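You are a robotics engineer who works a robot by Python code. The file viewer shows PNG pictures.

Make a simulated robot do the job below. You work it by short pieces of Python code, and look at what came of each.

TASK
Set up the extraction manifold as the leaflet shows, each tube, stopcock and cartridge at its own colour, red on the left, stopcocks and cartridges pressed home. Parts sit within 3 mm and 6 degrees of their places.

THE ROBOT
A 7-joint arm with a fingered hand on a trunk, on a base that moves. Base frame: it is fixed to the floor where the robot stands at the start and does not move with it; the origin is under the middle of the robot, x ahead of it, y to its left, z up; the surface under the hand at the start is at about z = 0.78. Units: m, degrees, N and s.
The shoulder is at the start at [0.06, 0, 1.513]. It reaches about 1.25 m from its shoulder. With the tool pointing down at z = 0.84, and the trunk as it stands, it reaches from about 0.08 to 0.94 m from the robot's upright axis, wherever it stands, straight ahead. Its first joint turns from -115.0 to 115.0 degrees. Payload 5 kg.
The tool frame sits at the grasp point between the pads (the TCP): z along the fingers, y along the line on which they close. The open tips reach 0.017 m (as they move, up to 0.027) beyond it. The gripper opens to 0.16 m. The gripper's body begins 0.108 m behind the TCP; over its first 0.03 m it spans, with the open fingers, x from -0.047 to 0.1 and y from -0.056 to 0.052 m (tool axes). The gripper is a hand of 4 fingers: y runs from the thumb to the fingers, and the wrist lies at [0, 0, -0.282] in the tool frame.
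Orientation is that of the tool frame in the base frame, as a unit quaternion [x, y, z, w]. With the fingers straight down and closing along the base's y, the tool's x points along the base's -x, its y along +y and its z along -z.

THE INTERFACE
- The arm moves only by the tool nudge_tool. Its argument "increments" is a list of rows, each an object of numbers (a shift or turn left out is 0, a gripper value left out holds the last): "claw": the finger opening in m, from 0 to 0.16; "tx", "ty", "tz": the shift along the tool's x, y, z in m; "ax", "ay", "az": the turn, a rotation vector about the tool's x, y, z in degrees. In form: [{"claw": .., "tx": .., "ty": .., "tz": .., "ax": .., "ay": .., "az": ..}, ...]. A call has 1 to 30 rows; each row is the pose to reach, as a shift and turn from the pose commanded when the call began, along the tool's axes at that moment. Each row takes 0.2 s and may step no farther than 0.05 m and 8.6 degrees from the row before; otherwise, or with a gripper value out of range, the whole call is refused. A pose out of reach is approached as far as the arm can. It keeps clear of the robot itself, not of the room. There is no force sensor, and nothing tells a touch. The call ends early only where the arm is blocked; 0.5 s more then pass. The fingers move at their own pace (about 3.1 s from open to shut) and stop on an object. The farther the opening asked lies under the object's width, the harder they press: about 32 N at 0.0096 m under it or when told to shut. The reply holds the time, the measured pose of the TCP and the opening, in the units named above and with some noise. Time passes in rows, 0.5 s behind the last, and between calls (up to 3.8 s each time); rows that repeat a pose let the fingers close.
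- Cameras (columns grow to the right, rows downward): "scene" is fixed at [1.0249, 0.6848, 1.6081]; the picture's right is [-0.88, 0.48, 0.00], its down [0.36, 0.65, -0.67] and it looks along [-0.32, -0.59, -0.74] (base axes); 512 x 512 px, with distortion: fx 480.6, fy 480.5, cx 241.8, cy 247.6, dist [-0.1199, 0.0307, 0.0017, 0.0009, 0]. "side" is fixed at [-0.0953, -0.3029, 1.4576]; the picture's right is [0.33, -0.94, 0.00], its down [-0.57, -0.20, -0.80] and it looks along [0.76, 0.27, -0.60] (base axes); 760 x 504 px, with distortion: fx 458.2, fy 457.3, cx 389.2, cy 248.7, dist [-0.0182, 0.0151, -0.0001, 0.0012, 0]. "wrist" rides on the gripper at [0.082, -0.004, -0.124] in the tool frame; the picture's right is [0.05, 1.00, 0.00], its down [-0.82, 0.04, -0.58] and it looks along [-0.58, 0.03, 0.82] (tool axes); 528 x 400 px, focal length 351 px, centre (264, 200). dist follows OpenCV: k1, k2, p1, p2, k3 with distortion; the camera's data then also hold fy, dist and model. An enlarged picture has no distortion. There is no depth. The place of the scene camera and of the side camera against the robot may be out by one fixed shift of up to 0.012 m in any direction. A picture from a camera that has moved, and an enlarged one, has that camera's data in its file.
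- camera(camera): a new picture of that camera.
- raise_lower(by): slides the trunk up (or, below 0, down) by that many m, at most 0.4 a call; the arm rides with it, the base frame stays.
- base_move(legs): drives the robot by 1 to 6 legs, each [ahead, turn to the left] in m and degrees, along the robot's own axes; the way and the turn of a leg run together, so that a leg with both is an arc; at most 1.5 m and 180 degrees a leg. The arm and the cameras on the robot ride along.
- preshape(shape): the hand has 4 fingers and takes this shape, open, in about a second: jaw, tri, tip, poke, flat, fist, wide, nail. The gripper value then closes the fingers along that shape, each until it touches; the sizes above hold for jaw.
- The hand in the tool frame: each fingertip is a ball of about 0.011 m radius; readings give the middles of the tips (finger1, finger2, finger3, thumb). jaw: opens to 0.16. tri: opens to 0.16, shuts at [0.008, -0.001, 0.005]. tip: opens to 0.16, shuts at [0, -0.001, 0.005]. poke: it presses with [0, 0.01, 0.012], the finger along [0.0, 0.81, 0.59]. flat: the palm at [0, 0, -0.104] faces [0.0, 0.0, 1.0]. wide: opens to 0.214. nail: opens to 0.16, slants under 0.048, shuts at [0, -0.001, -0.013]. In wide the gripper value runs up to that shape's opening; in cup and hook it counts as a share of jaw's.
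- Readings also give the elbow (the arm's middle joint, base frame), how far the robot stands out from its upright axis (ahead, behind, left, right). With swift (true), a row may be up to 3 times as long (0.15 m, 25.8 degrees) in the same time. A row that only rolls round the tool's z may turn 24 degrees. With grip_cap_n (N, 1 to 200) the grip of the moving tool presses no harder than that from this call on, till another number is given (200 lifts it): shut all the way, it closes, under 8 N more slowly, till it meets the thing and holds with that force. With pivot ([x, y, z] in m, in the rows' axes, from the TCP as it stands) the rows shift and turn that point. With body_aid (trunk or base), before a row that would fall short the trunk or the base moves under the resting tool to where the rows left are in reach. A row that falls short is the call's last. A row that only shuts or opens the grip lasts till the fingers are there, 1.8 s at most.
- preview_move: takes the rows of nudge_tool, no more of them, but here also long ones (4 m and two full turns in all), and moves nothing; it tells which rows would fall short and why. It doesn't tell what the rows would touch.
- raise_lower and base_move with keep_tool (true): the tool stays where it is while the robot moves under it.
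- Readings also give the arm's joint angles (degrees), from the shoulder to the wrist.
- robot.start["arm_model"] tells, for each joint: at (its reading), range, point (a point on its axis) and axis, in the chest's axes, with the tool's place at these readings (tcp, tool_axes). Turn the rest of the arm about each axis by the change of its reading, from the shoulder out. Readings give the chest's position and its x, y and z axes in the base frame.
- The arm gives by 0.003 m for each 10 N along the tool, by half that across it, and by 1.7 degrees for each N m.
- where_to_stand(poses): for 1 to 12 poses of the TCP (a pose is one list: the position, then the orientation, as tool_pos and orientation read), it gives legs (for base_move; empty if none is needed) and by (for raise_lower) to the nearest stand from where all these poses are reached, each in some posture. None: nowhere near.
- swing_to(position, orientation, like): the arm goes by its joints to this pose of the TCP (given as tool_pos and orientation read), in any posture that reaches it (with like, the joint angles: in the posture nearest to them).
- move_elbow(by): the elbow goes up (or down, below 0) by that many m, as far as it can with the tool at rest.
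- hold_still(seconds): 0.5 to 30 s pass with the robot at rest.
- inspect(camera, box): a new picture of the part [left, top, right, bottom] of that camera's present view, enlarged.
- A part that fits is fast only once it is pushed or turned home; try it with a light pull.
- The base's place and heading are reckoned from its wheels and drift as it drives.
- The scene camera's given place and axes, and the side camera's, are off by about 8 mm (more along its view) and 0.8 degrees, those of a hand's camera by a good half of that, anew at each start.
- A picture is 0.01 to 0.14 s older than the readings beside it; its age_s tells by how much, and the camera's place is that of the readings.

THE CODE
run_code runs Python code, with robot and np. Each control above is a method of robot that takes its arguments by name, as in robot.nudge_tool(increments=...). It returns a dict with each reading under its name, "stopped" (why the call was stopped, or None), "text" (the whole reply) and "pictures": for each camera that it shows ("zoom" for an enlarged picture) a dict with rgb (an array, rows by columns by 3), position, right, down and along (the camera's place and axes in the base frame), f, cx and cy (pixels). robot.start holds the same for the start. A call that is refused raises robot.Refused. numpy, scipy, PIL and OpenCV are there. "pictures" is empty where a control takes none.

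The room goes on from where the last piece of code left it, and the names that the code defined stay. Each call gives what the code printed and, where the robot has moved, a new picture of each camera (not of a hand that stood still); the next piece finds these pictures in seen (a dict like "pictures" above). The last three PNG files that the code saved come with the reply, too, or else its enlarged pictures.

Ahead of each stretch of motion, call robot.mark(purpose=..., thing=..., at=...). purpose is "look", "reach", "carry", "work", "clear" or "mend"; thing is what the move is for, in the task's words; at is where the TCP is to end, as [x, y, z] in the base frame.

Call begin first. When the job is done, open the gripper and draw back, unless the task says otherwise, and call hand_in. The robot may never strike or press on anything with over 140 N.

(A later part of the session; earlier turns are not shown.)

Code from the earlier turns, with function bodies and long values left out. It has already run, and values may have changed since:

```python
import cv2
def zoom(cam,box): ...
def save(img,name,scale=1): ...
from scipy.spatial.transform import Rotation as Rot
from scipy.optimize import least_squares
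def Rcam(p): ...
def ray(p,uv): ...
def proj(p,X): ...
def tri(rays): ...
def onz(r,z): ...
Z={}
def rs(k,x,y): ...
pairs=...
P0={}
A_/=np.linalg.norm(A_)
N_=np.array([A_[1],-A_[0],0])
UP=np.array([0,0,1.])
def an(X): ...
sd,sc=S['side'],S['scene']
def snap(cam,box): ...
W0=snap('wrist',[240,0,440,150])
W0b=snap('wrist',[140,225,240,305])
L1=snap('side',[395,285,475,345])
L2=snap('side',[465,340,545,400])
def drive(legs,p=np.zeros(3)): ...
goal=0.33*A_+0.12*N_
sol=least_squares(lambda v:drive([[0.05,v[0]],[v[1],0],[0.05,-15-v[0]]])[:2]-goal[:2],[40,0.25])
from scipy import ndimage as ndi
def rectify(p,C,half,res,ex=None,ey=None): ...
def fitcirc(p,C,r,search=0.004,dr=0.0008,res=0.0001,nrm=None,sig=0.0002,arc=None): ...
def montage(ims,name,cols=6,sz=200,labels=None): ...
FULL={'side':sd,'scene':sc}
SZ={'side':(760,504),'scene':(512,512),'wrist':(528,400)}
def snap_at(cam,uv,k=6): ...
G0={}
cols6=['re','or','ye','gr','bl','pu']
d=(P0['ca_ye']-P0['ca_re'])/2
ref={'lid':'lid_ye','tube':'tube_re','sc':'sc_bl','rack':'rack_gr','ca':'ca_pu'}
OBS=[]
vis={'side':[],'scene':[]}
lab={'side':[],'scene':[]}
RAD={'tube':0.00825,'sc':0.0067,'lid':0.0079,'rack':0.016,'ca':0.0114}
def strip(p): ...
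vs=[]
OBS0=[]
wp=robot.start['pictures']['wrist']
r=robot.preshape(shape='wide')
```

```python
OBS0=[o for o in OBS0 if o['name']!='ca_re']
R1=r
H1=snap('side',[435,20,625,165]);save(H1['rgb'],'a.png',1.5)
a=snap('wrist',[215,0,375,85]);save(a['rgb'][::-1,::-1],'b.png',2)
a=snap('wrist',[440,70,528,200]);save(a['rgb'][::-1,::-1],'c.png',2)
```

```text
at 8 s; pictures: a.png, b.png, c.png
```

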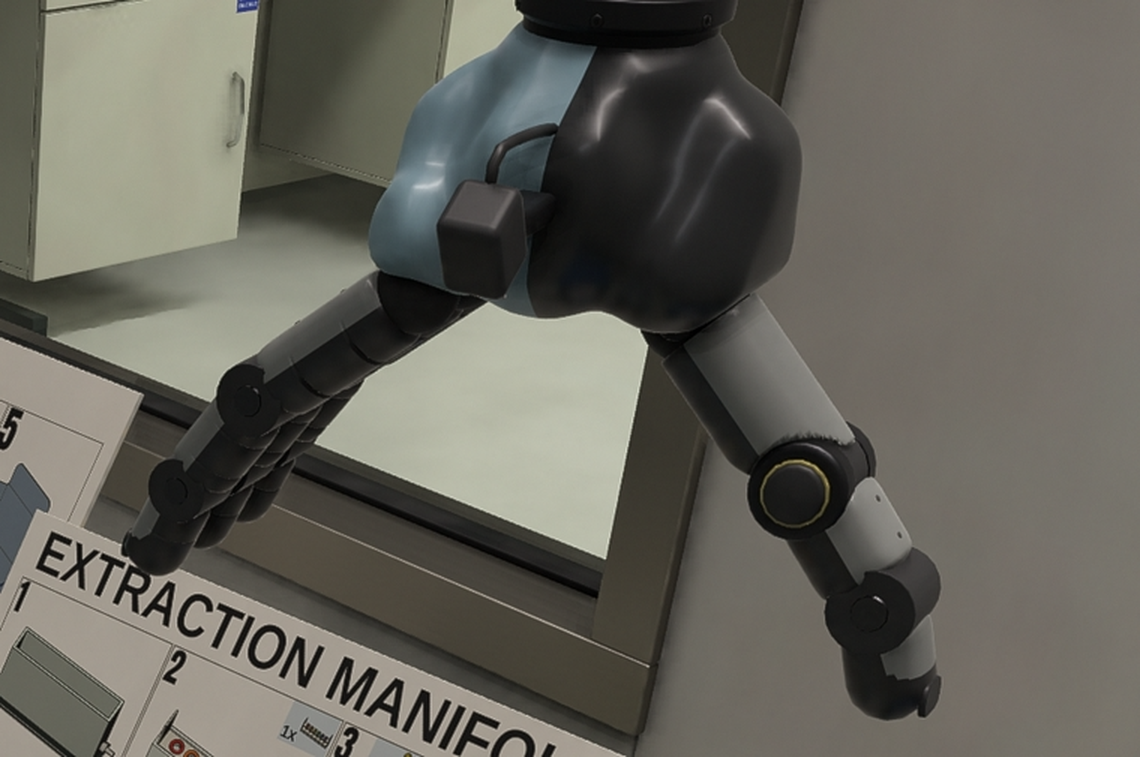

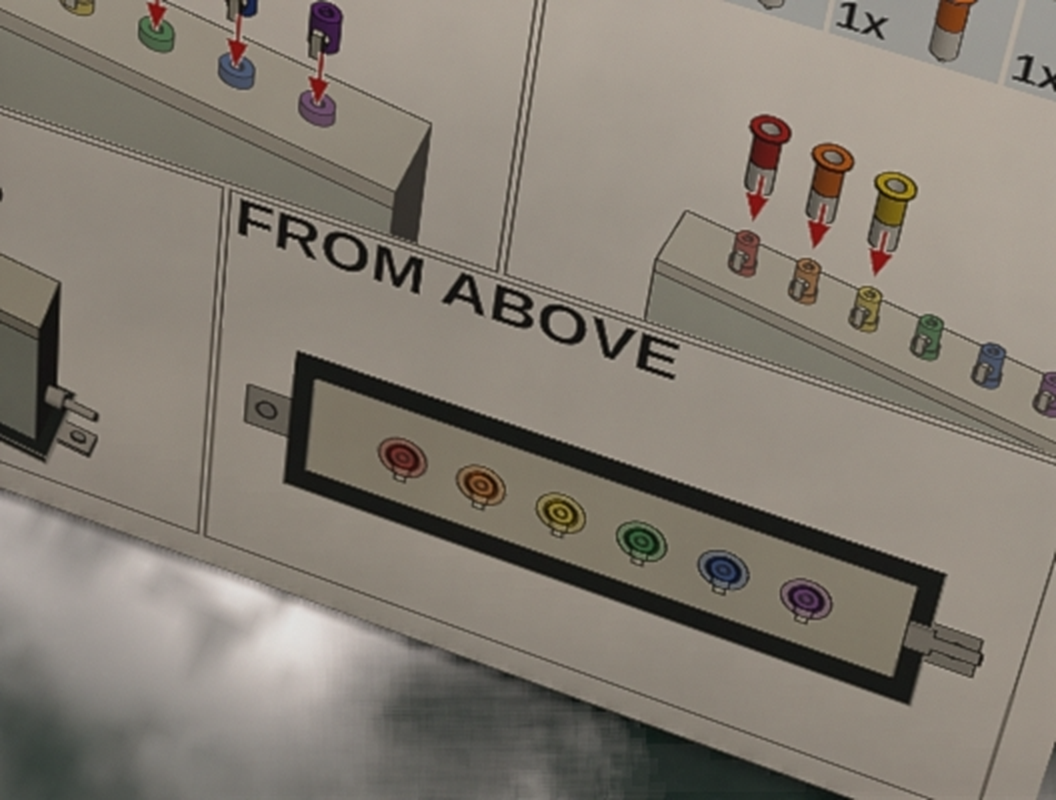

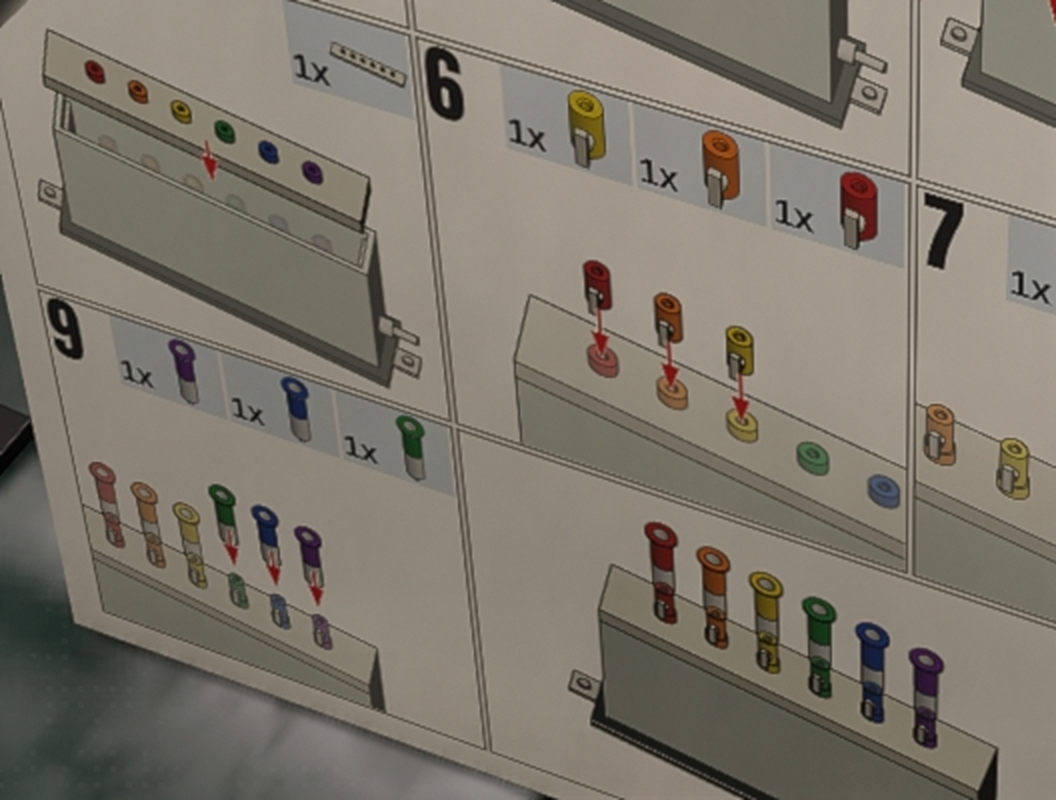

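```python
def Rtool(psi,tx=0,ty=0):
    R0=np.array([-N_,A_,-UP]).T
    return Rot.from_euler('z',psi,degrees=True).as_matrix()@R0@Rot.from_rotvec(np.radians([tx,ty,0])).as_matrix()
def W(a,n,z): return a*A_+n*N_+z*UP
def wristpose(p):
    "tool pose of the readings, from the hand camera's given place (more decimals)"
    R=Rcam(p)@HE_R.T; return np.array(p['position'])-R@HE_t,R
# nominal camera mount from start readings
Rs=np.array(robot.start['arm_model']['tool_axes']).T
print(Rs)
for q in [robot.start]:
    Rq=Rot.from_quat(q['orientation']).as_matrix();print(Rq.T@Rcam(q['pictures']['wrist']),Rq.T@(q['pictures']['wrist']['position']-q['tool_pos']))
Rq=Rot.from_quat(R1['orientation']).as_matrix();pw=seen['wrist'];print(Rq.T@Rcam(pw),Rq.T@(pw['position']-R1['tool_pos']))
c1=robot.camera(camera='wrist');print(c1['text'],c1['pictures']['wrist']['position'],pw['position'])
ST=dict(p=np.array([0.6718,-0.2647,1.139]),o=np.array([35.23-17.06,0,0]),claw=0.214)
print(np.degrees(np.arctan2(N_[1],N_[0])),Rot.from_matrix(Rtool(*ST['o'])).as_quat())
LOG=[]
def plan(wps,blend=0.03,ease=(True,True)):
    """wps: dicts p,o,claw,v (max m per row on the way to it), b (blend radius at it)"""
    pts=[np.r_[ST['p'],ST['o'],ST['claw']]];vs=[];bs=[0]
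    for w in wps:
        l=pts[-1];pts.append(np.r_[w.get('p',l[:3]),w.get('o',l[3:6]),w.get('claw',l[6])]);vs.append(w.get('v',0.045));bs.append(w.get('b',blend))
    bs[-1]=0;D=[pts[0]];V=[]
    L=[np.linalg.norm(pts[i+1][:3]-pts[i][:3])+1e-9 for i in range(len(vs))]
    fr=lambda b,l:min(b/l,0.5) if b>0 else 0
    for i in range(len(vs)):
        a,b=pts[i],pts[i+1];f0=fr(bs[i],L[i]);f1=fr(bs[i+1],L[i])
        for t in np.linspace(f0,1-f1,60)[1:]: D.append(a+(b-a)*t);V.append(vs[i])
        if f1>0:
            s=b+(a-b)*f1;e=b+(pts[i+2]-b)*fr(bs[i+1],L[i+1])
            for t in np.linspace(0,1,30)[1:]: D.append((1-t)**2*s+2*t*(1-t)*b+t*t*e);V.append(1/((1-t)/vs[i]+t/vs[i+1]))
    D=np.array(D);d=np.diff(D,axis=0)
    c=np.maximum.reduce([np.linalg.norm(d[:,:3],axis=1)/np.array(V),np.linalg.norm(d[:,3:6],axis=1)/8.3,np.abs(d[:,6])/0.0105])+1e-9
    c=np.r_[0,np.cumsum(c)];T=c[-1]
    n=int(np.ceil(T+0.5*sum(ease)-1e-6)) if T>1.001 else 1
    w=np.ones(n)
    if n>=3:
        if ease[0]: w[0]=0.5
        if ease[1]: w[-1]=0.5
    s=np.cumsum(w)/w.sum()*T
    return np.array([np.interp(s,c,D[:,j]) for j in range(7)]).T
def rows_of(Q,sendclaw=True):
    R=Rtool(*ST['o']);rows=[]
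    for q in Q:
        t=R.T@(q[:3]-ST['p']);a=Rot.from_matrix(R.T@Rtool(*q[3:6])).as_rotvec(degrees=True)
        row=dict(tx=t[0],ty=t[1],tz=t[2],ax=a[0],ay=a[1],az=a[2])
        if sendclaw: row['claw']=q[6]
        rows.append({k:round(float(v),6) for k,v in row.items()})
    return rows
def brief(r):
    global LAST
    LAST=r;p=np.array(r['tool_pos']);R=Rot.from_quat(r['orientation']).as_matrix()
    e=Rot.from_matrix(R@Rtool(*ST['o']).T).as_rotvec(degrees=True)
    print('t',r['t'],'stop',r['stopped'],'an',an(p),'err mm',np.round(an(p-ST['p'])*1e3,1),'rot err',np.round(an(e),2),'w',r['width'],'J',r['joint angles'],'chest z',r['chest position'][2])
    print('  tips',r['fingertips'])
    LOG.append((dict(ST),{k:v for k,v in r.items() if k!='pictures'}))
def run(Q,**kw):
    Q=np.array(Q);nch=int(np.ceil(len(Q)/30))
    for ch in np.array_split(Q,nch):
        send=bool(np.abs(ch[:,6]-ST['claw']).max()>1e-7)
        r=robot.nudge_tool(increments=rows_of(ch,send),**kw)
        ST.update(p=ch[-1,:3].copy(),o=ch[-1,3:6].copy(),claw=float(ch[-1,6]))
        brief(r)
        if r['stopped']: print(r['text']);raise RuntimeError('stopped')
    return r
def go(*wps,blend=0.03,**kw): return run(plan(list(wps),blend),**kw)
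def prev(*wps,blend=0.03):
    Q=plan(list(wps),blend);idx=np.unique(np.linspace(0,len(Q)-1,min(30,len(Q))).round().astype(int))
    print(len(Q),'rows:',robot.preview_move(increments=rows_of(Q[idx],False))['text'])
w=dict(p=W(0.406,0.569,0.97),o=[0,0,0],claw=0.195)
prev(w)
```

```text
[[-1.     -0.0001  0.    ]
 [-0.0001  1.     -0.0002]
 [ 0.     -0.0002 -1.    ]]
[[ 0.0533 -0.8158 -0.5759]
 [ 0.9986  0.0439  0.0302]
 [ 0.0007 -0.5767  0.8169]] [ 0.0817 -0.004  -0.1234]
[[ 0.0506 -0.8161 -0.5758]
 [ 0.9987  0.0398  0.0313]
 [-0.0026 -0.5766  0.817 ]] [ 0.0807 -0.005  -0.1237]
taken [ 0.5934 -0.2456  1.2626] [ 0.5934 -0.2456  1.2626]
-35.231357389086114 [0.1483 0.9889 0.     0.    ]
9 rows: every row is in reach
fingertips at the last pose, as now bent (base frame): [[0.743, 0.116, 0.981], [0.767, 0.099, 0.981], [0.792, 0.081, 0.981], [0.631, -0.094, 0.985]]
at 8 s; pictures: scene, wrist, side
```

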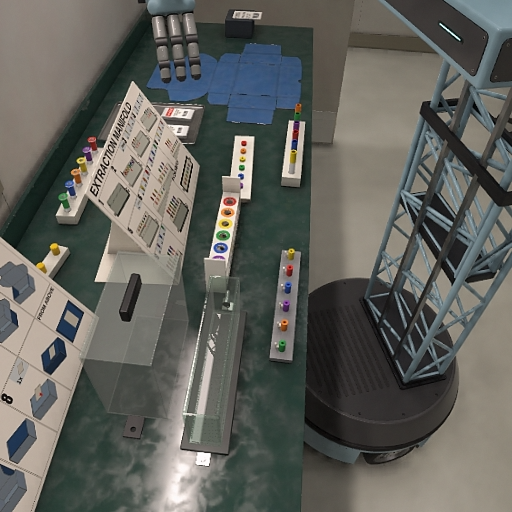

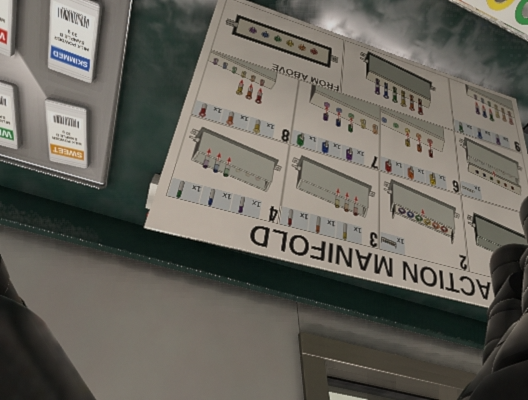

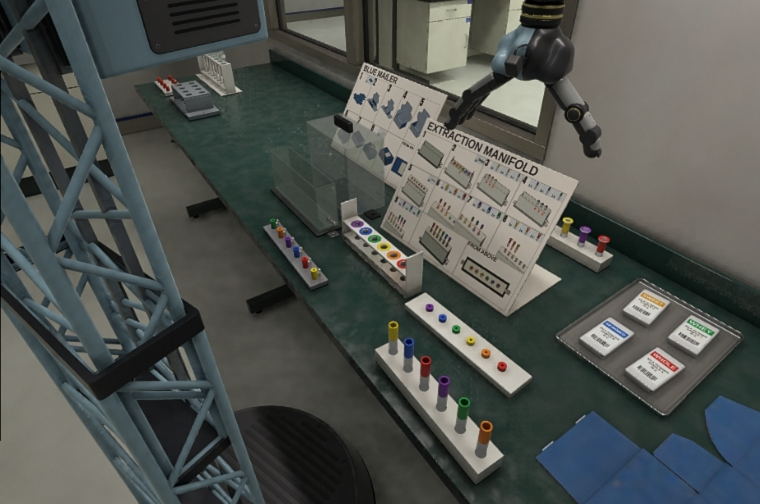

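```python
HEs=[]
def he(r,p):
    Rq=Rot.from_quat(r['orientation']).as_matrix();HEs.append((Rq.T@Rcam(p),Rq.T@(np.array(p['position'])-r['tool_pos'])))
he(robot.start,robot.start['pictures']['wrist']);he(R1,seen['wrist'])
r=go(w);print(r['pictures'].keys())
```

```text
t 9.8 stop None an [0.4064 0.5708 0.9698] err mm [ 0.4  1.8 -0.2] rot err [-0.18 -0.18  0.17] w 0.1987 J [13.4, 62.2, 3.4, 131.5, 12.7, -14.2, -96.2] chest z 1.5134
  tips [[0.0293, 0.1068, -0.0054], [-0.0006, 0.1073, -0.0041], [-0.0294, 0.1064, -0.0049], [-0.0004, -0.1107, -0.0078]]
dict_keys([])
at 10 s; pictures: scene, wrist, side
```

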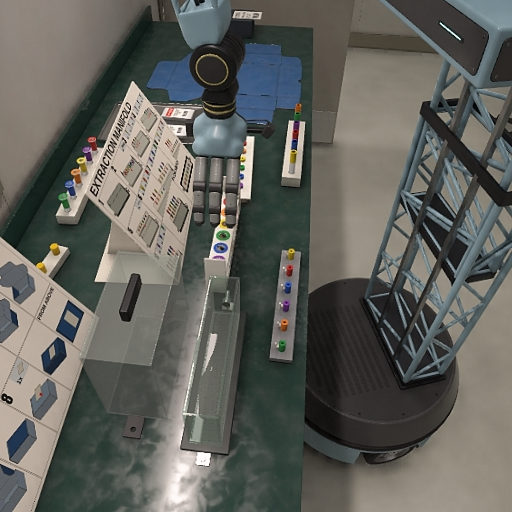

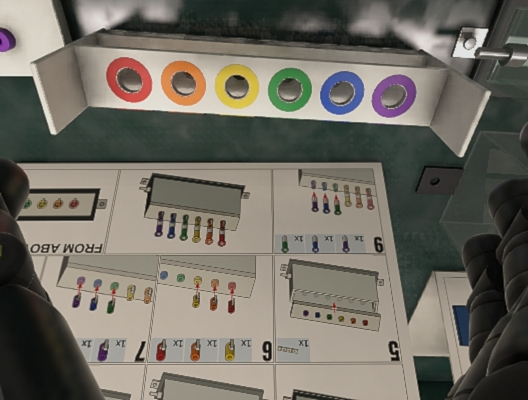

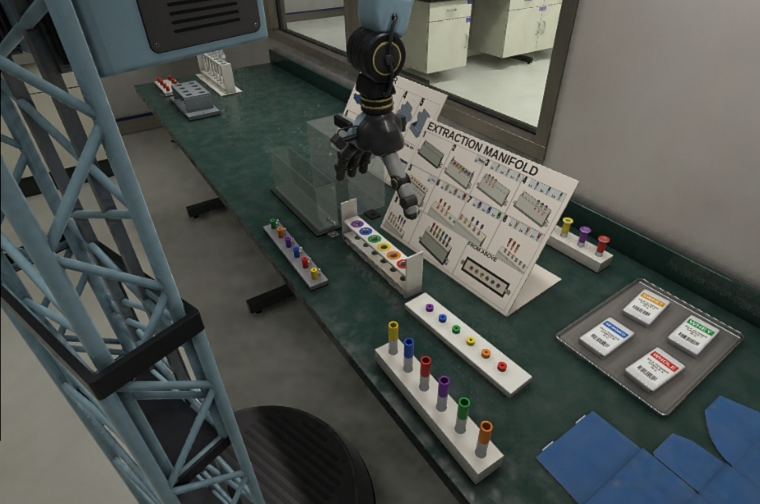

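```python
pw=seen['wrist'];he(LAST,pw);print(HEs[-1]);FR={}
def wobs(tag,items,show='a.png',search=0.003):
    out=[];vs=[];lb=[]
    for nm,uv,z in items:
        p=snap_at('wrist',uv,k=5);Cc=onz(ray(curw(),uv),z);f=fitcirc(p,Cc,RAD[nm.split('_')[0].rstrip('0123456789')],search=search,dr=0.0005)
        out.append(dict(name=nm,cam='wrist',tag=tag,p=strip(p),uv=f['uv'],r=f['r'],inl=f['inl']));vs.append(f['vis']);lb.append('%s %.2f %.2f'%(nm,f['r']*1e3,f['inl']))
    if show: montage(vs,show,labels=lb)
    return out
def curw():
    return robot.camera(camera='wrist')['pictures']['wrist']
O1=wobs('w1',[('rack_'+c,uv,0.837) for c,uv in zip(cols6,[(129,80),(183,83),(236,86),(289,89),(342,92),(393,95)])])
Wa=snap('wrist',[0,20,132,140]);save(Wa['rgb'],'b.png',2)
Wb=snap('wrist',[400,10,528,165]);save(Wb['rgb'],'c.png',2)
```

```text
(array([[ 0.054 , -0.8152, -0.5766],
       [ 0.9985,  0.0431,  0.0326],
       [-0.0017, -0.5775,  0.8164]]), array([ 0.082 , -0.0037, -0.1228]))
at 10 s; pictures: a.png, b.png, c.png
```

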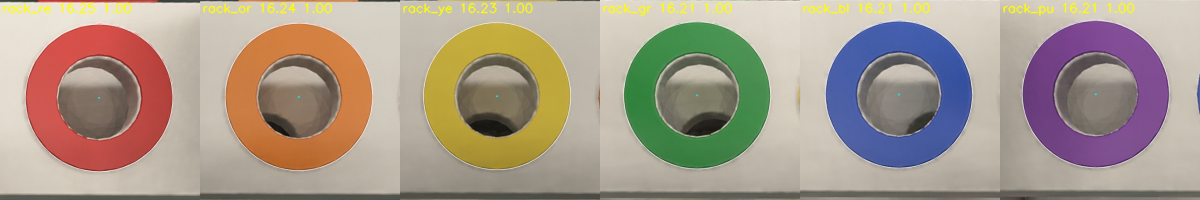

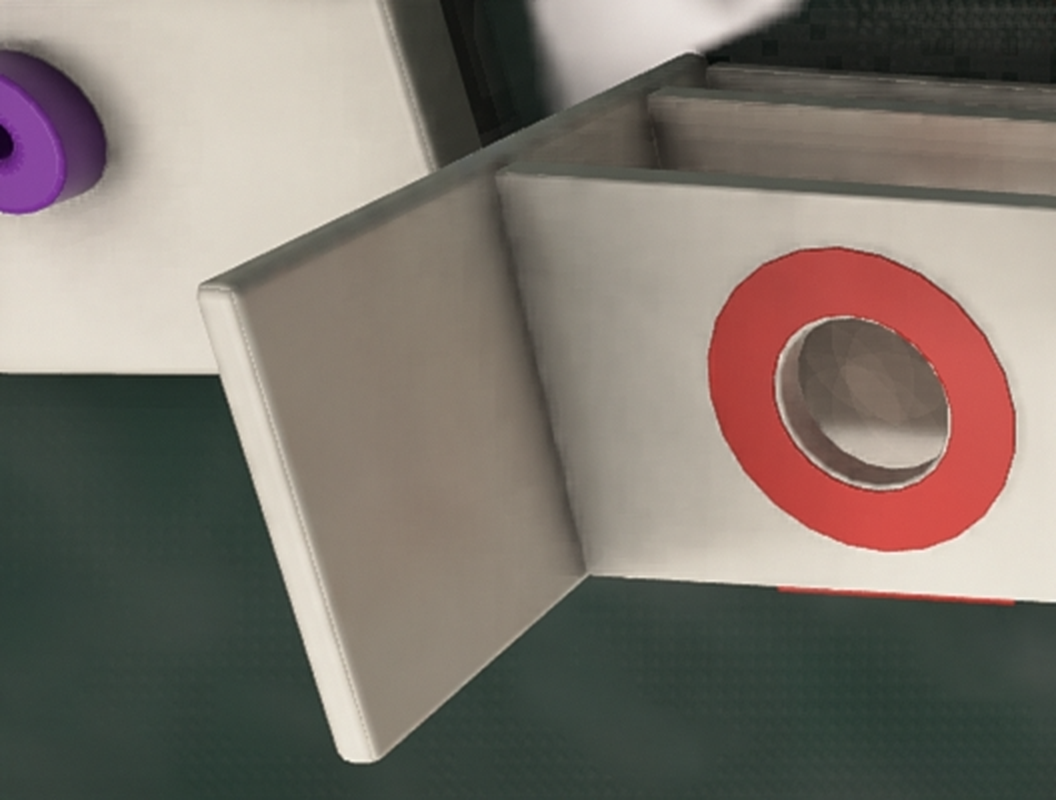

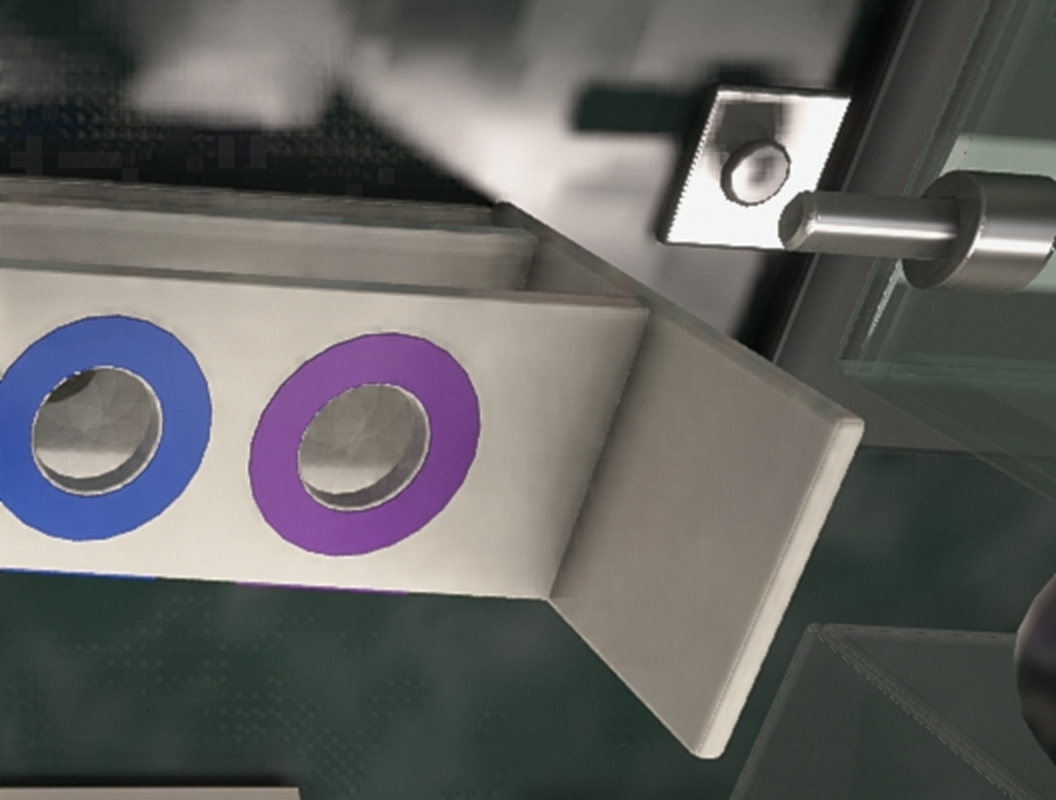

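```python
def toolpose(r):
    return np.array(r['tool_pos']),Rot.from_quat(r['orientation']).as_matrix()
def tipsW(r):
    p,R=toolpose(r);return p+np.array(r['fingertips'])@R.T
def draw_ball(im,p,X,rad,col=(0,255,0),s=1):
    d=X-np.array(p['position']);d/=np.linalg.norm(d);e1=np.cross(d,UP+1e-3);e1/=np.linalg.norm(e1);e2=np.cross(d,e1)
    t=np.linspace(0,2*np.pi,40);uv=proj(p,X+rad*(np.outer(np.cos(t),e1)+np.outer(np.sin(t),e2)))
    cv2.polylines(im,[(((uv+.5)*s-.5)*16).astype(np.int32)],True,col,1,cv2.LINE_AA,4)
def up(p,s): return cv2.resize(p['rgb'],None,fx=s,fy=s,interpolation=cv2.INTER_CUBIC)
def bright(im,g=0.6): return (255*(im/255.)**g).astype(np.uint8)
T=tipsW(LAST)
T1=snap_at('side',proj(sd,T.mean(0)*0.6+T[3]*0.4)[0],k=6);T2=snap_at('scene',proj(sc,T[1])[0],k=6);T3=snap('wrist',[0,120,528,330])
for p,n,s in [(T1,'a.png',1.6),(T2,'b.png',2),(T3,'c.png',2)]:
    im=bright(up(p,s))
    for X in T: draw_ball(im,p,X,0.011,s=s)
    save(im,n)
```

```text
at 10 s; pictures: a.png, b.png, c.png
```

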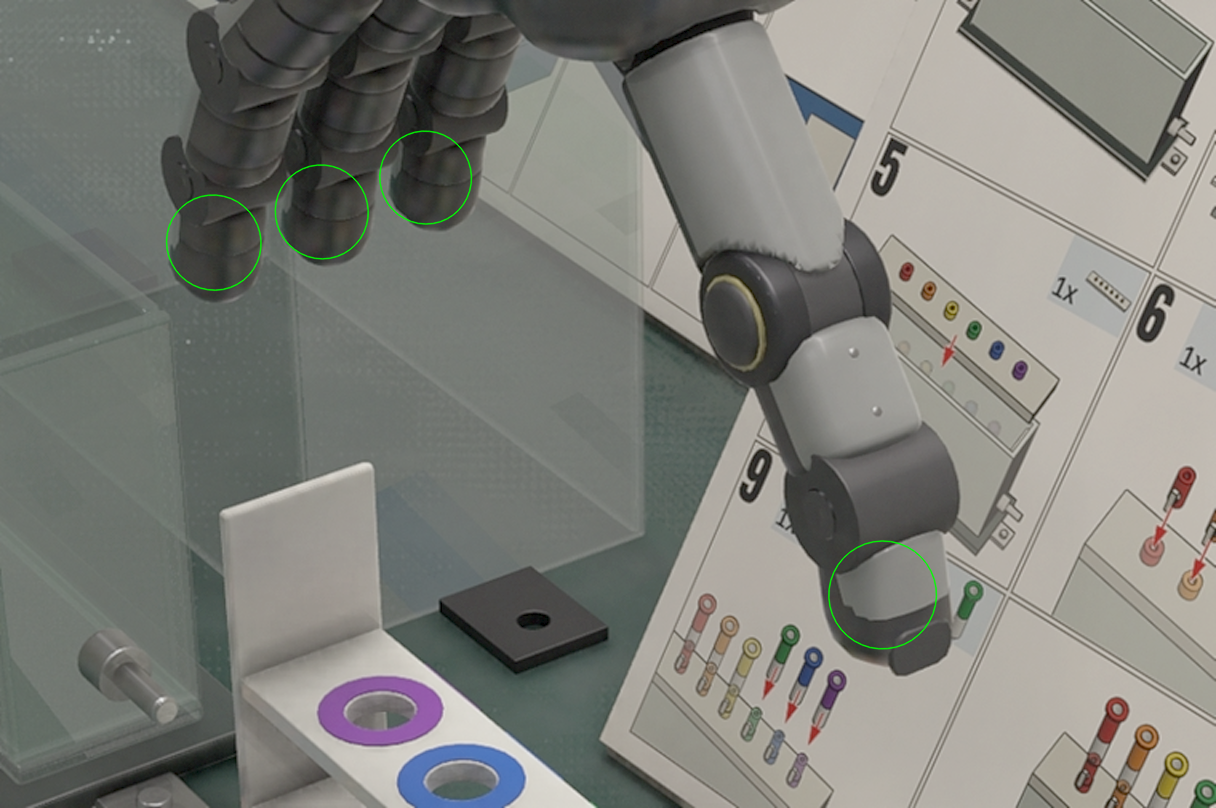

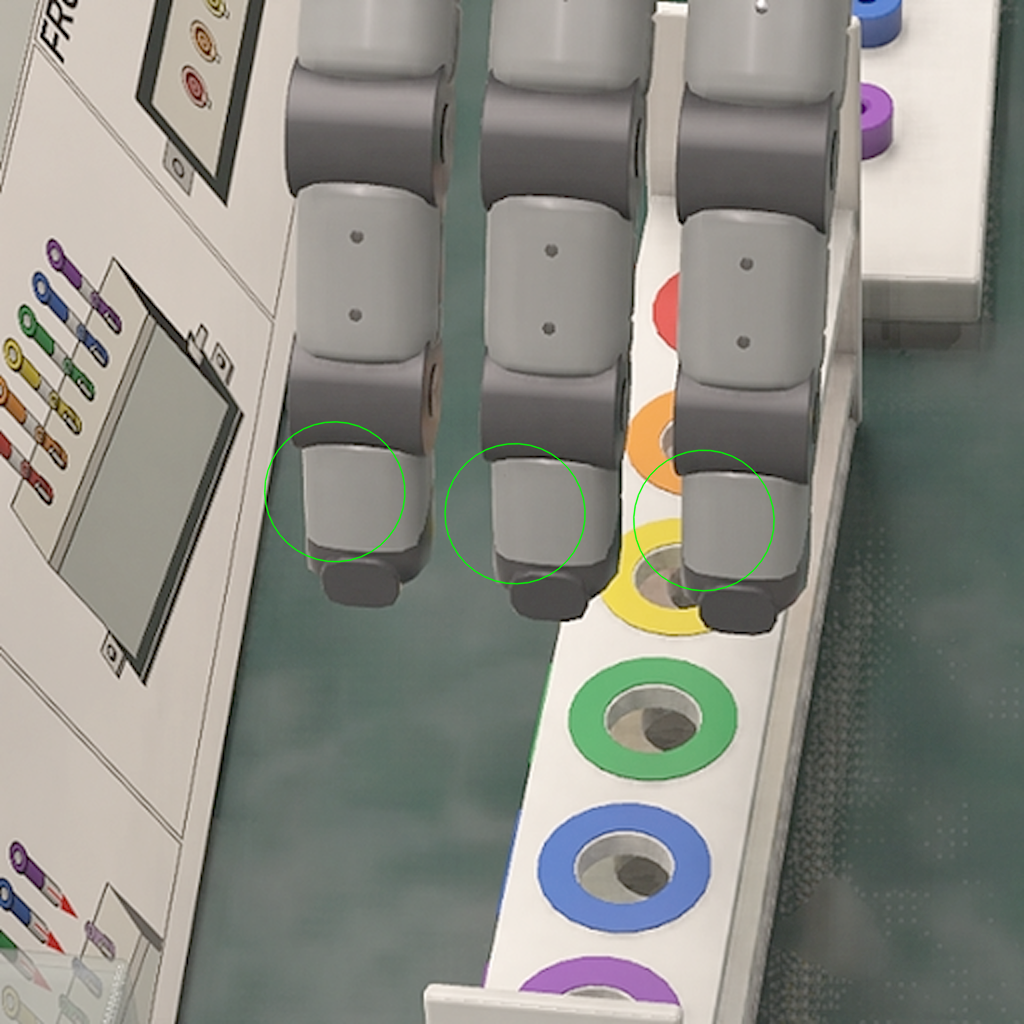

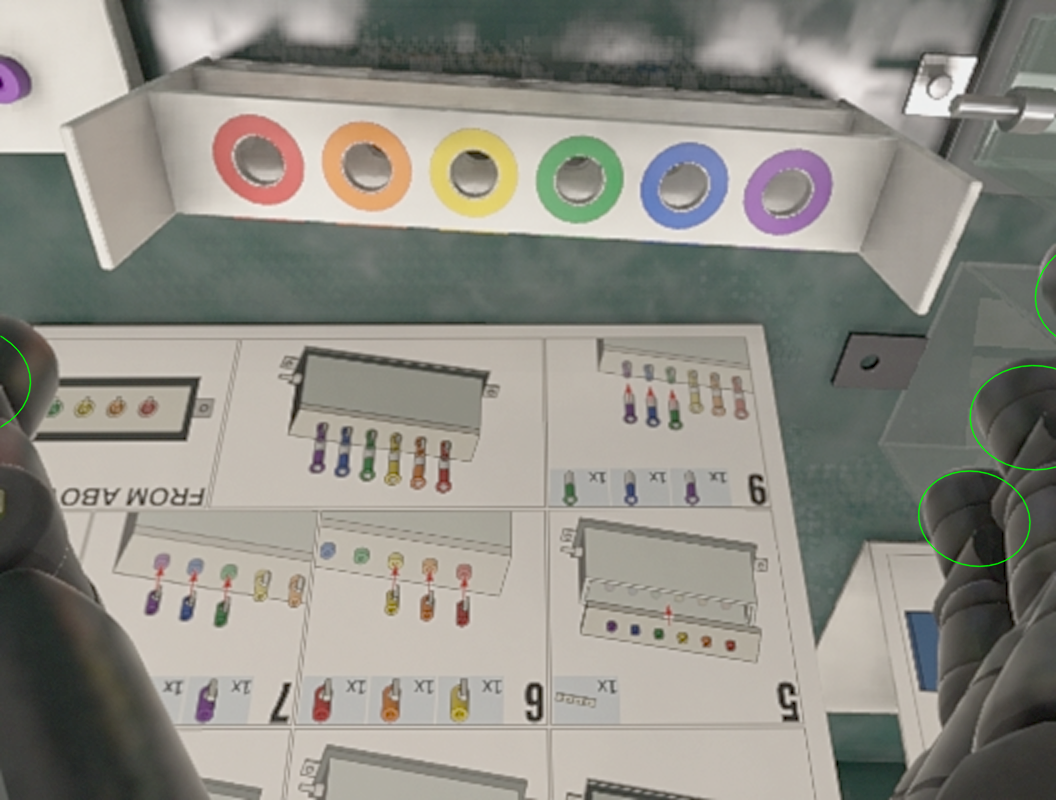

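```python
import inspect as _insp
_rect0=rectify
def fitball(p,uv,X,r,arc,search=0.002,dr=0.0006):
    o,d=ray(p,uv);C=o+d*np.linalg.norm(X-o);ex=Rcam(p)[:,0];ex=ex-d*(ex@d);ex/=np.linalg.norm(ex);ey=np.cross(d,ex)
    global rectify
    rectify=lambda p,C,half,res,a=None,b=None:_rect0(p,C,half,res,ex,ey)
    try: f=fitcirc(p,C,r,search=search,dr=dr,arc=arc,sig=0.0003)
    finally: rectify=_rect0
    return f
vs=[];lb=[];TO=[]
for p,cam,i,uv,s,r_,arc in [(T1,'side',0,(214,257),1.6,.0104,(-10,190)),(T1,'side',1,(327,222),1.6,.0104,(-10,190)),(T1,'side',2,(437,188),1.6,.0104,(-10,190)),
   (T2,'scene',0,(743,555),2,.0104,(-20,200)),(T2,'scene',1,(555,541),2,.0104,(-20,200)),(T2,'scene',2,(369,527),2,.0104,(-20,200))]:
    f=fitball(p,((uv[0]+.5)/s-.5,(uv[1]+.5)/s-.5),T[i],r_,arc,dr=0.0004);vs.append(bright(f['vis']));lb.append('%.2f %.2f'%(f['r']*1e3,f['inl']))
    TO.append(dict(X=T[i],i=i,cam=cam,p=strip(p),uv=f['uv'],tag='w1'))
for i,uv in [(1,(514,325)),(2,(486,378))]:
    uv=proj(pw,T[i])[0];p=snap_at('wrist',uv,k=4);f=fitball(p,proj(p,T[i])[0],T[i],.0104,(140,290),dr=0.0003);vs.append(bright(f['vis']));lb.append('%.2f %.2f'%(f['r']*1e3,f['inl']))
    TO.append(dict(X=T[i],i=i,cam='wrist',p=strip(p),uv=f['uv'],tag='w1'))
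montage(vs,'a.png',cols=4,sz=280,labels=lb)
```

```text
at 10 s; pictures: a.png
```

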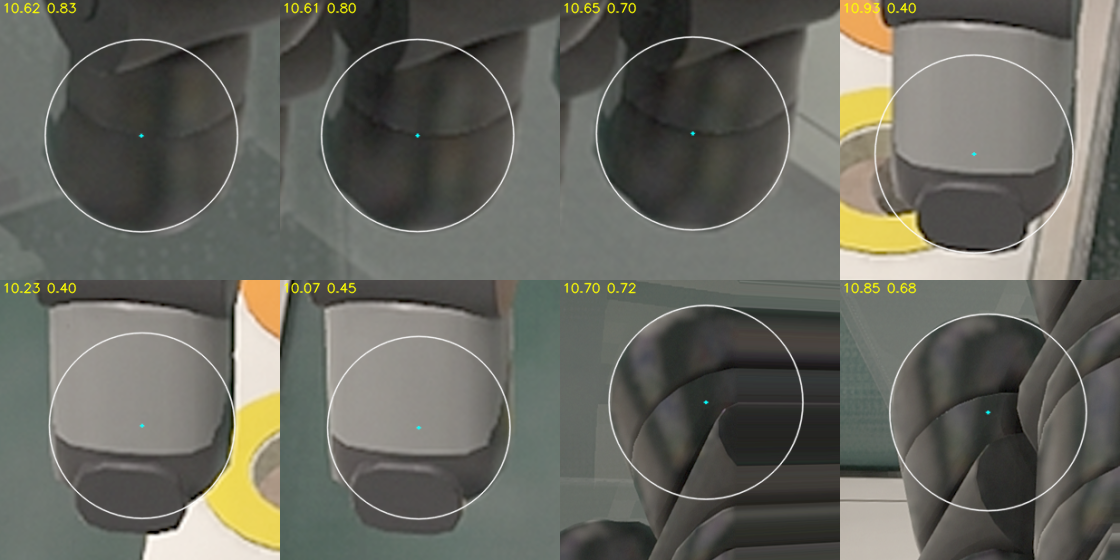

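```python
TO=[o for o in TO if not(o['cam']=='scene' and o['i']==0)]
OBSW=list(O1)
CAL={'side':np.zeros(6),'scene':np.zeros(6),'wrist':np.zeros(6),'base':np.zeros(3)}
def camfix(p,cam,cal=None,extra=None):
    cal=cal or CAL;R=Rcam(p);o=np.array(p['position'],float)
    if cam.startswith('wrist'):
        c=cal['wrist'];o=o+R@c[:3];R=R@Rot.from_rotvec(c[3:]).as_matrix()
        if cam=='wrist0':
            b=cal['base'];Rz=Rot.from_rotvec([0,0,b[2]]).as_matrix();o=Rz@o+np.array([b[0],b[1],0]);R=Rz@R
        if extra is not None: o=o+extra[:3];R=Rot.from_rotvec(extra[3:]).as_matrix()@R
    else:
        c=cal[cam];o=o+c[:3];R=Rot.from_rotvec(c[3:]).as_matrix()@R
    return o,R
def fix(p,cam=None):
    cam=cam or p['cam'];o,R=camfix(p,cam);q=dict(p);q.update(position=o,right=R[:,0],down=R[:,1],along=R[:,2],raw=strip(p),cam=cam);return q
GROUPS={'lid':['lid_'+c for c in cols6],'rack':['rack_'+c for c in cols6],'tube':['tube_'+c for c in cols6],'sc':['sc_'+c for c in cols6],'ca':['ca_'+c for c in cols6]}
PT={k:v[0].copy() for k,v in G0.items()}
def BA(verbose=True):
    obs=OBS+OBS0+OBSW;names=sorted({o['name'] for o in obs});tags=sorted({o['tag'] for o in OBSW}|{o['tag'] for o in TO})
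    ni={n:i for i,n in enumerate(names)};ti={t:i for i,t in enumerate(tags)}
    pre=[]
    for o in obs+TO:
        p=o['p'];d=np.array([(o['uv'][0]-p['cx'])/p['f'],(o['uv'][1]-p['cy'])/p['f'],1]);d/=np.linalg.norm(d)
        e1=np.cross([0,1,0],d);e1/=np.linalg.norm(e1);pre.append((Rcam(p),np.array(p['position'],float),np.array([e1,np.cross(d,e1)])))
    R0=np.array([q[0] for q in pre]);o0=np.array([q[1] for q in pre]);E=np.array([q[2] for q in pre]);al=obs+TO
    cams=np.array([o['cam'] for o in al]);isw=np.char.startswith(cams,'wrist');istip=np.arange(len(al))>=len(obs)
    tg=np.array([ti.get(o.get('tag'),-1) for o in al]);pi=np.array([ni[o['name']] for o in obs]);XT=np.array([o['X'] for o in TO])
    sg=np.array([o.get('sig',0.0006 if 'X' in o else (0.00012 if o['cam'].startswith('wrist') else 0.0002)) for o in al])
    x0=np.r_[CAL['side'],CAL['scene'],CAL['wrist'],CAL['base'],np.zeros(6*len(tags)),np.array([PT[n] for n in names]).ravel()]
    nt=21+6*len(tags)
    def res(x,parts=False):
        P=x[nt:].reshape(-1,3);ex=x[21:nt].reshape(-1,6);R=R0.copy();o=o0.copy()
        for c,v in(('side',x[:6]),('scene',x[6:12])):
            m=cams==c;o[m]+=v[:3];R[m]=Rot.from_rotvec(v[3:]).as_matrix()@R[m]
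        o[isw]+=R[isw]@x[12:15];R[isw]=R[isw]@Rot.from_rotvec(x[15:18]).as_matrix()
        m=cams=='wrist0';Rz=Rot.from_rotvec([0,0,x[20]]).as_matrix();o[m]=o[m]@Rz.T+[x[18],x[19],0];R[m]=Rz@R[m]
        m=(cams=='wrist')&~istip;o[m]+=ex[tg[m],:3];R[m]=Rot.from_rotvec(ex[tg[m],3:]).as_matrix()@R[m]
        X=np.r_[P[pi],XT];m=istip&~isw;X[m]+=ex[tg[m],:3]
        c=np.einsum('nji,nj->ni',R,X-o);e=np.einsum('nkj,nj->nk',E,c)
        if parts: return e
        out=[(e/sg[:,None]).ravel(),x[:3]/.012,x[3:6]/.016,x[6:9]/.012,x[9:12]/.016,x[12:15]/.003,x[15:18]/.006,x[18:20]/.01,x[20:21]/.02,(ex[:,:3]/.0003).ravel(),(ex[:,3:]/.0006).ravel()]
        for g,l in GROUPS.items():
            l=[n for n in l if n in ni];Q=P[[ni[n] for n in l]];out.append((Q[:,2]-Q[:,2].mean())/0.00015)
            if g[:3] in('lid','rac') and len(l)==6: out.append((np.diff(Q,2,axis=0)/0.0001).ravel())
        return np.concatenate(out)
    s=least_squares(res,x0,loss='soft_l1',f_scale=2,x_scale=0.001);x=s.x
    CAL.update(side=x[:6],scene=x[6:12],wrist=x[12:18],base=x[18:21])
    for n in names: PT[n]=x[nt:].reshape(-1,3)[ni[n]]
    cov=np.linalg.inv(s.jac.T@s.jac);sd_=np.sqrt(np.diag(cov));e=res(x,True)
    if verbose:
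        for c,i in(('side',0),('scene',6),('wrist',12)): print(c,np.round(x[i:i+3]*1e3,1),np.round(np.degrees(x[i+3:i+6]),2),'sd',np.round(sd_[i:i+3]*1e3,1),np.round(np.degrees(sd_[i+3:i+6]),2),'rms',np.sqrt((e[(cams==c)&~istip]**2).mean())*1e3)
        print('base',x[18:21]);print('tips',np.round(e[istip]*1e3,1).tolist())
        print('tags',{t:np.round(np.r_[an(x[21+6*i:24+6*i])*1e3,np.degrees(an(x[24+6*i:27+6*i]))],2).tolist() for t,i in ti.items()})
        print('big',[(o.get('name'),o['cam'],o.get('tag'),np.round(ee*1e3,1).tolist()) for o,ee in zip(obs,e) if np.abs(ee).max()>0.0005])
    global SDP
    SDP={n:sd_[nt:].reshape(-1,3)[ni[n]] for n in names}
BA()
for n in sorted(PT): print(n,an(PT[n]),np.round(SDP[n]*1e3,1))
```

```text
side [ 7.9  1.2 -6.5] [ 0.01 -0.27  0.27] sd [4.5 4.7 3.1] [0.16 0.2  0.27] rms 0.06009390540312699
scene [9.4 5.4 8.4] [-0.4   0.04 -0.21] sd [4.2 3.3 3.4] [0.16 0.21 0.27] rms 0.04793612033863177
wrist [0.1 2.3 1.1] [ 0.14 -0.15 -0.03] sd [1.2 0.9 1.1] [0.26 0.22 0.23] rms 0.018060643008910457
base [ 0.0015  0.007  -0.0048]
tips [[0.9, -0.9], [0.4, 0.2], [-0.3, 0.4], [-0.8, 0.6], [0.8, -0.8], [0.4, 0.1], [0.2, -0.8]]
tags {'w1': [-0.01, -0.0, 0.09, -0.01, -0.0, -0.01]}
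big []
ca_bl [0.3015 0.9745 0.859 ] [2.2 2.2 2. ]
ca_gr [0.3493 0.9731 0.859 ] [2.1 2.1 2. ]
ca_or [0.2537 0.9759 0.859 ] [2.3 2.3 2. ]
ca_pu [0.158  0.9789 0.859 ] [2.6 2.5 2. ]
ca_re [0.1101 0.9803 0.8591] [2.7 2.7 2. ]
ca_ye [0.2057 0.9776 0.859 ] [2.4 2.4 2. ]
lid_bl [0.1676 0.5593 0.8088] [1.9 1.7 1. ]
lid_gr [0.1298 0.5612 0.8087] [2.  1.9 1. ]
lid_or [0.0541 0.5652 0.8087] [2.3 2.2 1.1]
lid_pu [0.2055 0.5573 0.8088] [1.7 1.6 1. ]
lid_re [0.0163 0.5671 0.8087] [2.5 2.4 1.1]
lid_ye [0.0919 0.5632 0.8087] [2.2 2.  1.1]
rack_bl [0.4627 0.5711 0.8428] [0.8 0.6 0.9]
rack_gr [0.4249 0.5709 0.8429] [0.8 0.7 0.9]
rack_or [0.3493 0.5706 0.8429] [1.1 1.  0.9]
rack_pu [0.5004 0.5712 0.8428] [0.7 0.6 0.9]
rack_re [0.3114 0.5705 0.8429] [1.2 1.1 0.9]
rack_ye [0.3871 0.5708 0.8429] [1.  0.8 0.9]
sc_bl [0.5283 0.4192 0.8181] [1.1 1.  1.1]
sc_gr [0.6716 0.4237 0.8181] [1.3 1.3 1.1]
sc_or [0.6239 0.4222 0.8181] [1.2 1.1 1.1]
sc_pu [0.5761 0.4207 0.8181] [1.1 1.1 1.1]
sc_re [0.4807 0.4176 0.8181] [1.1 1.  1.1]
sc_ye [0.4328 0.4161 0.8181] [1.2 1.1 1.1]
tube_bl [0.1023 0.4243 0.8824] [2.2 2.1 1. ]
tube_gr [-0.035   0.4202  0.8824] [2.8 2.7 1. ]
tube_or [-0.0809  0.4187  0.8824] [3.  2.9 1. ]
tube_pu [0.0108 0.4215 0.8824] [2.6 2.5 1. ]
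tube_re [0.0567 0.4229 0.8824] [2.4 2.3 1. ]
tube_ye [0.1482 0.4256 0.8824] [2. 2. 1.]
at 10 s; pictures: none, as the robot has not moved
```

```python
def rr(p,x,y,s=1,cam=None): return ray(fix(p,cam),((x+.5)/s-.5,(y+.5)/s-.5))
def rz(k,x,y): return rr(Z[k],x,y,1.5 if k[0]=='s' else 2,'side' if k[0]=='s' else 'scene')
def onplane(r,X0,nv):
    o,d=r;return o+d*((X0-o)@nv)/(d@nv)
for nm,p,uv in [('R junc F',Wa,(497,172)),('R junc B',Wa,(588,574)),('L junc F',Wb,(650,306)),('L junc B',Wb,(550,598))]:
    print(nm,an(onz(rr(p,*uv,2),0.8427)))
for nm,a in [('RF',[rr(Wa,217,286,2),rz('sB',708,449),rz('cC',433,450)]),('RB',[rr(Wa,361,763,2),rz('sB',820,403),rz('cC',337,444)]),
             ('LF',[rr(Wb,852,418,2),rz('sE',641,301),rz('cF',489,117)]),('LB',[rr(Wb,709,759,2),rz('sE',780,254),rz('cF',231,97)])]:
    X,e=tri(a);print(nm,an(X),np.round(np.array(e)*1e3,1))
for nm,p,uv in [('R outF',Wa,(198,286)),('R inF',Wa,(238,288)),('R inB',Wa,(384,760)),('R outB',Wa,(338,762)),('L inF',Wb,(836,418)),('L outF',Wb,(866,421)),('L inB',Wb,(695,757)),('L outB',Wb,(723,757))]:
    print(nm,an(onz(rr(p,*uv,2),0.8905)))
print('bottom',an(onplane(rr(Wa,697,54,2),W(0.277,0,0),A_)),an(onplane(rr(Wb,502,204,2),W(0.535,0,0),A_)))
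print('bottom2',an(tri([rr(Wa,690,53,2),rr(L1,200,170,1.5)])[0]))
for k in ['tank_RF','tank_RB','tank_LF','tank_LB','base_RF','base_LF','lid_cFR','lid_cBR','lid_cFL','tb_FL','tb_FR','cover_LF']:
    X,e=tri([rz(*pairs[k][0]),rz(*pairs[k][1])]);print(k,an(X),round(e[0]*1e3,1))
print('RF',an(tri([rz('sE',405,170),rz('cF',661,327)])[0]),'RB',an(tri([rz('sE',590,118),rz('cF',301,296)])[0]))
print('screw',an(tri([rz('sE',577,566),rr(Wb,757,173,2)])[0]))
print('black tab',an(tri([rz('sE',1002,407),ray(fix(pw,'wrist'),(416,192))])[0]))
```

```text
R junc F [0.2786 0.5493 0.8427]
R junc B [0.278  0.5908 0.8427]
L junc F [0.5334 0.5499 0.8427]
L junc B [0.5337 0.5916 0.8427]
RF [0.2762 0.5485 0.8905] [0.5 0.2 0.5]
RB [0.2755 0.5917 0.8898] [0.4 0.2 0.4]
LF [0.5358 0.5496 0.8901] [0.2 0.4 0.2]
LB [0.5361 0.593  0.8899] [0.3 0.3 0.1]
R outF [0.2752 0.5486 0.8905]
R inF [0.2785 0.5485 0.8905]
R inB [0.2786 0.5911 0.8905]
R outB [0.2742 0.5916 0.8905]
L inF [0.5336 0.5494 0.8905]
L outF [0.5371 0.5495 0.8905]
L inB [0.5339 0.5922 0.8905]
L outB [0.5374 0.592  0.8905]
bottom [0.277  0.548  0.7844] [0.535  0.5497 0.7832]
bottom2 [0.2747 0.549  0.7814]
tank_RF [0.5967 0.5147 0.9135] 0.9
tank_RB [0.5978 0.5698 0.9144] 0.2
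tank_LF [0.8683 0.5155 0.9133] 1.0
tank_LB [0.8697 0.5715 0.9122] 0.1
base_RF [0.5861 0.5011 0.7875] 0.4
base_LF [0.8824 0.5026 0.7871] 0.2
lid_cFR [-0.0295  0.5406  0.7991] 0.6
lid_cBR [-0.0262  0.5977  0.7988] 0.2
lid_cFL [0.2477 0.5263 0.7986] 0.4
tb_FL [0.1702 0.4016 0.8146] 0.1
tb_FR [-0.1021  0.3931  0.8148] 0.3
cover_LF [0.8315 0.6193 0.9832] 0.9
RF [0.5963 0.5139 0.9134] RB [0.5954 0.5706 0.9122]
screw [0.5709 0.5421 0.7886]
black tab [0.5723 0.6884 0.7874]
at 10 s; pictures: none, as the robot has not moved
```

```python
def upd_he():
    global HE_R,HE_t
    HE_R=Rot.from_matrix([h[0] for h in HEs]).mean().as_matrix();HE_t=np.mean([h[1] for h in HEs],0)
upd_he();print(HE_t)
def actual(add=True,verbose=True):
    p=curw()
    if add and (not HEs or not np.allclose(HEs[-1][1],toolpose(LAST)[1].T@(p['position']-toolpose(LAST)[0]))): he(LAST,p);upd_he()
    t,R=wristpose(p);e=Rot.from_matrix(R@Rtool(*ST['o']).T).as_rotvec(degrees=True)
    if verbose: print('actual',an(t),'err',np.round(an(t-ST['p'])*1e3,2),'rot',np.round(an(e),2),'he',np.round(HEs[-1][1]*1e3,1))
    return t,R
t,R=actual()
robot.mark(purpose='reach',thing='rack',at=W(0.4075,0.5708,0.8755).tolist())
go(dict(p=W(0.4072,0.5696,0.91),o=[-0.3,0,0],v=0.035),dict(p=W(0.4072,0.5696,0.8757),v=0.015),blend=0.01)
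```

```text
[ 0.0815 -0.0042 -0.1233]
actual [0.4071 0.5704 0.9694] err [ 1.12  1.36 -0.63] rot [-0.22 -0.15  0.25] he [  82.    -3.7 -122.8]
t 11.6 stop None an [0.4093 0.5709 0.8763] err mm [2.1 1.3 0.6] rot err [0. 0. 0.] w 0.1967 J [13.5, 74.0, 3.4, 123.5, 10.7, -17.8, -94.4] chest z 1.5143
  tips [[0.0298, 0.108, -0.0045], [0.0007, 0.1076, -0.0049], [-0.0303, 0.1075, -0.0053], [-0.0004, -0.1107, -0.0078]]
at 12 s; pictures: scene, wrist, side
```

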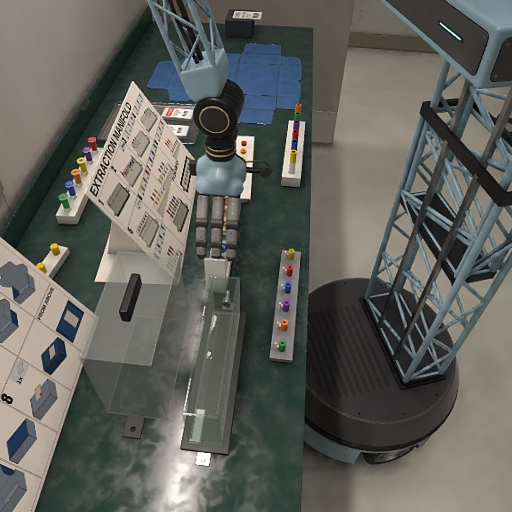

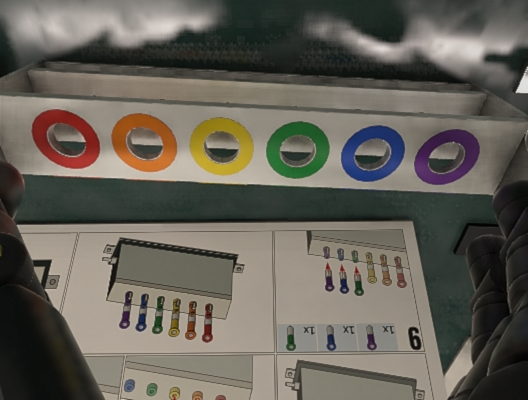

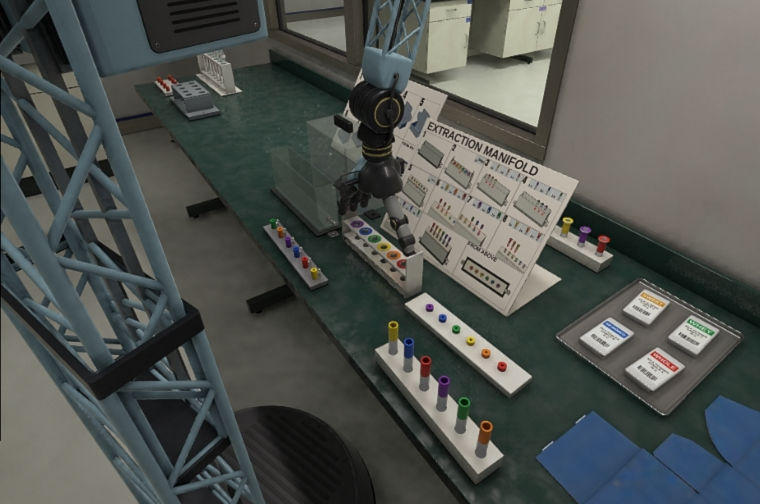

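```python
t,R=actual()
def wobs2(tag,names,show='a.png',search=0.003,k=4):
    pw=fix(curw(),'wrist');out=[];vs=[];lb=[]
    for nm in names:
        r_=RAD[nm.split('_')[0].rstrip('0123456789')];uv=proj(pw,PT[nm])[0]
        if not(5<uv[0]<523 and 5<uv[1]<395): continue
        dist=np.linalg.norm(PT[nm]-pw['position']);kk=min(k,400/(2.8*(r_+.002)/dist*351))
        p=snap_at('wrist',uv,k=kk);f=fitcirc(fix(p),PT[nm],r_,search=search,dr=0.0004)
        out.append(dict(name=nm,cam='wrist',tag=tag,p=strip(p),uv=f['uv'],r=f['r'],inl=f['inl'],C=f['C']));vs.append(f['vis']);lb.append('%s %.2f %.2f'%(nm,f['r']*1e3,f['inl']))
        print(nm,np.round(an(f['C']-PT[nm])*1e3,2),round(f['r']*1e3,2),round(f['inl'],2))
    if show and vs: montage(vs,show,labels=lb)
    return out
O=wobs2('w2',GROUPS['rack']);OBSW+=O;BA()
print([an(PT[n]) for n in('rack_re','rack_pu')])
def look(cam,X,k=6,s=1.5,name='b.png',g=0.7,marks=()):
    p=snap_at(cam,proj(fix(FULL[cam],cam) if cam!='wrist' else fix(curw(),'wrist'),X)[0],k=k);im=bright(up(p,s),g);q=fix(p)
    for m in marks:
        uv=(proj(q,m)[0]+.5)*s-.5;cv2.drawMarker(im,(int(round(uv[0])),int(round(uv[1]))),(0,255,0),cv2.MARKER_CROSS,14,1)
    if name: save(im,name)
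    return p
a=look('side',W(0.38,0.57,0.88),k=5,name='b.png');b=look('scene',W(0.52,0.57,0.89),s=2,name='c.png')
```

```text
actual [0.4084 0.5706 0.877 ] err [1.17 1.01 1.32] rot [-0.1  -0.05  0.05] he [  82.    -5.4 -124.1]
rack_re [-1.01  1.15  0.  ] 16.1 1.0
rack_or [-0.62  1.15  0.  ] 16.06 1.0
rack_ye [-0.29  1.12  0.  ] 16.01 1.0
rack_gr [-0.04  1.13  0.  ] 15.98 1.0
rack_bl [0.19 1.11 0.  ] 15.96 1.0
rack_pu [0.34 1.09 0.  ] 15.96 1.0
side [11.   3.7 -8.7] [-0.08 -0.34  0.25] sd [3.3 4.4 2.5] [0.12 0.16 0.27] rms 0.06233427126900059
scene [7.2 3.5 5.6] [-0.48 -0.07 -0.22] sd [3.7 2.4 2.7] [0.13 0.16 0.26] rms 0.05070527941444602
wrist [0.6 1.9 2. ] [ 0.02 -0.15 -0.03] sd [0.9 0.7 0.8] [0.19 0.19 0.22] rms 0.023775751227649064
base [ 0.0022  0.0079 -0.0049]
tips [[0.7, -0.8], [0.3, 0.3], [-0.2, 0.5], [-0.8, 0.5], [0.7, -0.7], [0.5, 0.2], [0.2, -0.6]]
tags {'w1': [-0.1, 0.15, 0.41, -0.02, -0.01, -0.01], 'w2': [0.08, -0.16, -0.2, 0.01, 0.01, 0.0]}
big []
[array([0.3123, 0.571 , 0.8438]), array([0.5003, 0.5717, 0.8438])]
at 12 s; pictures: a.png, b.png, c.png
```

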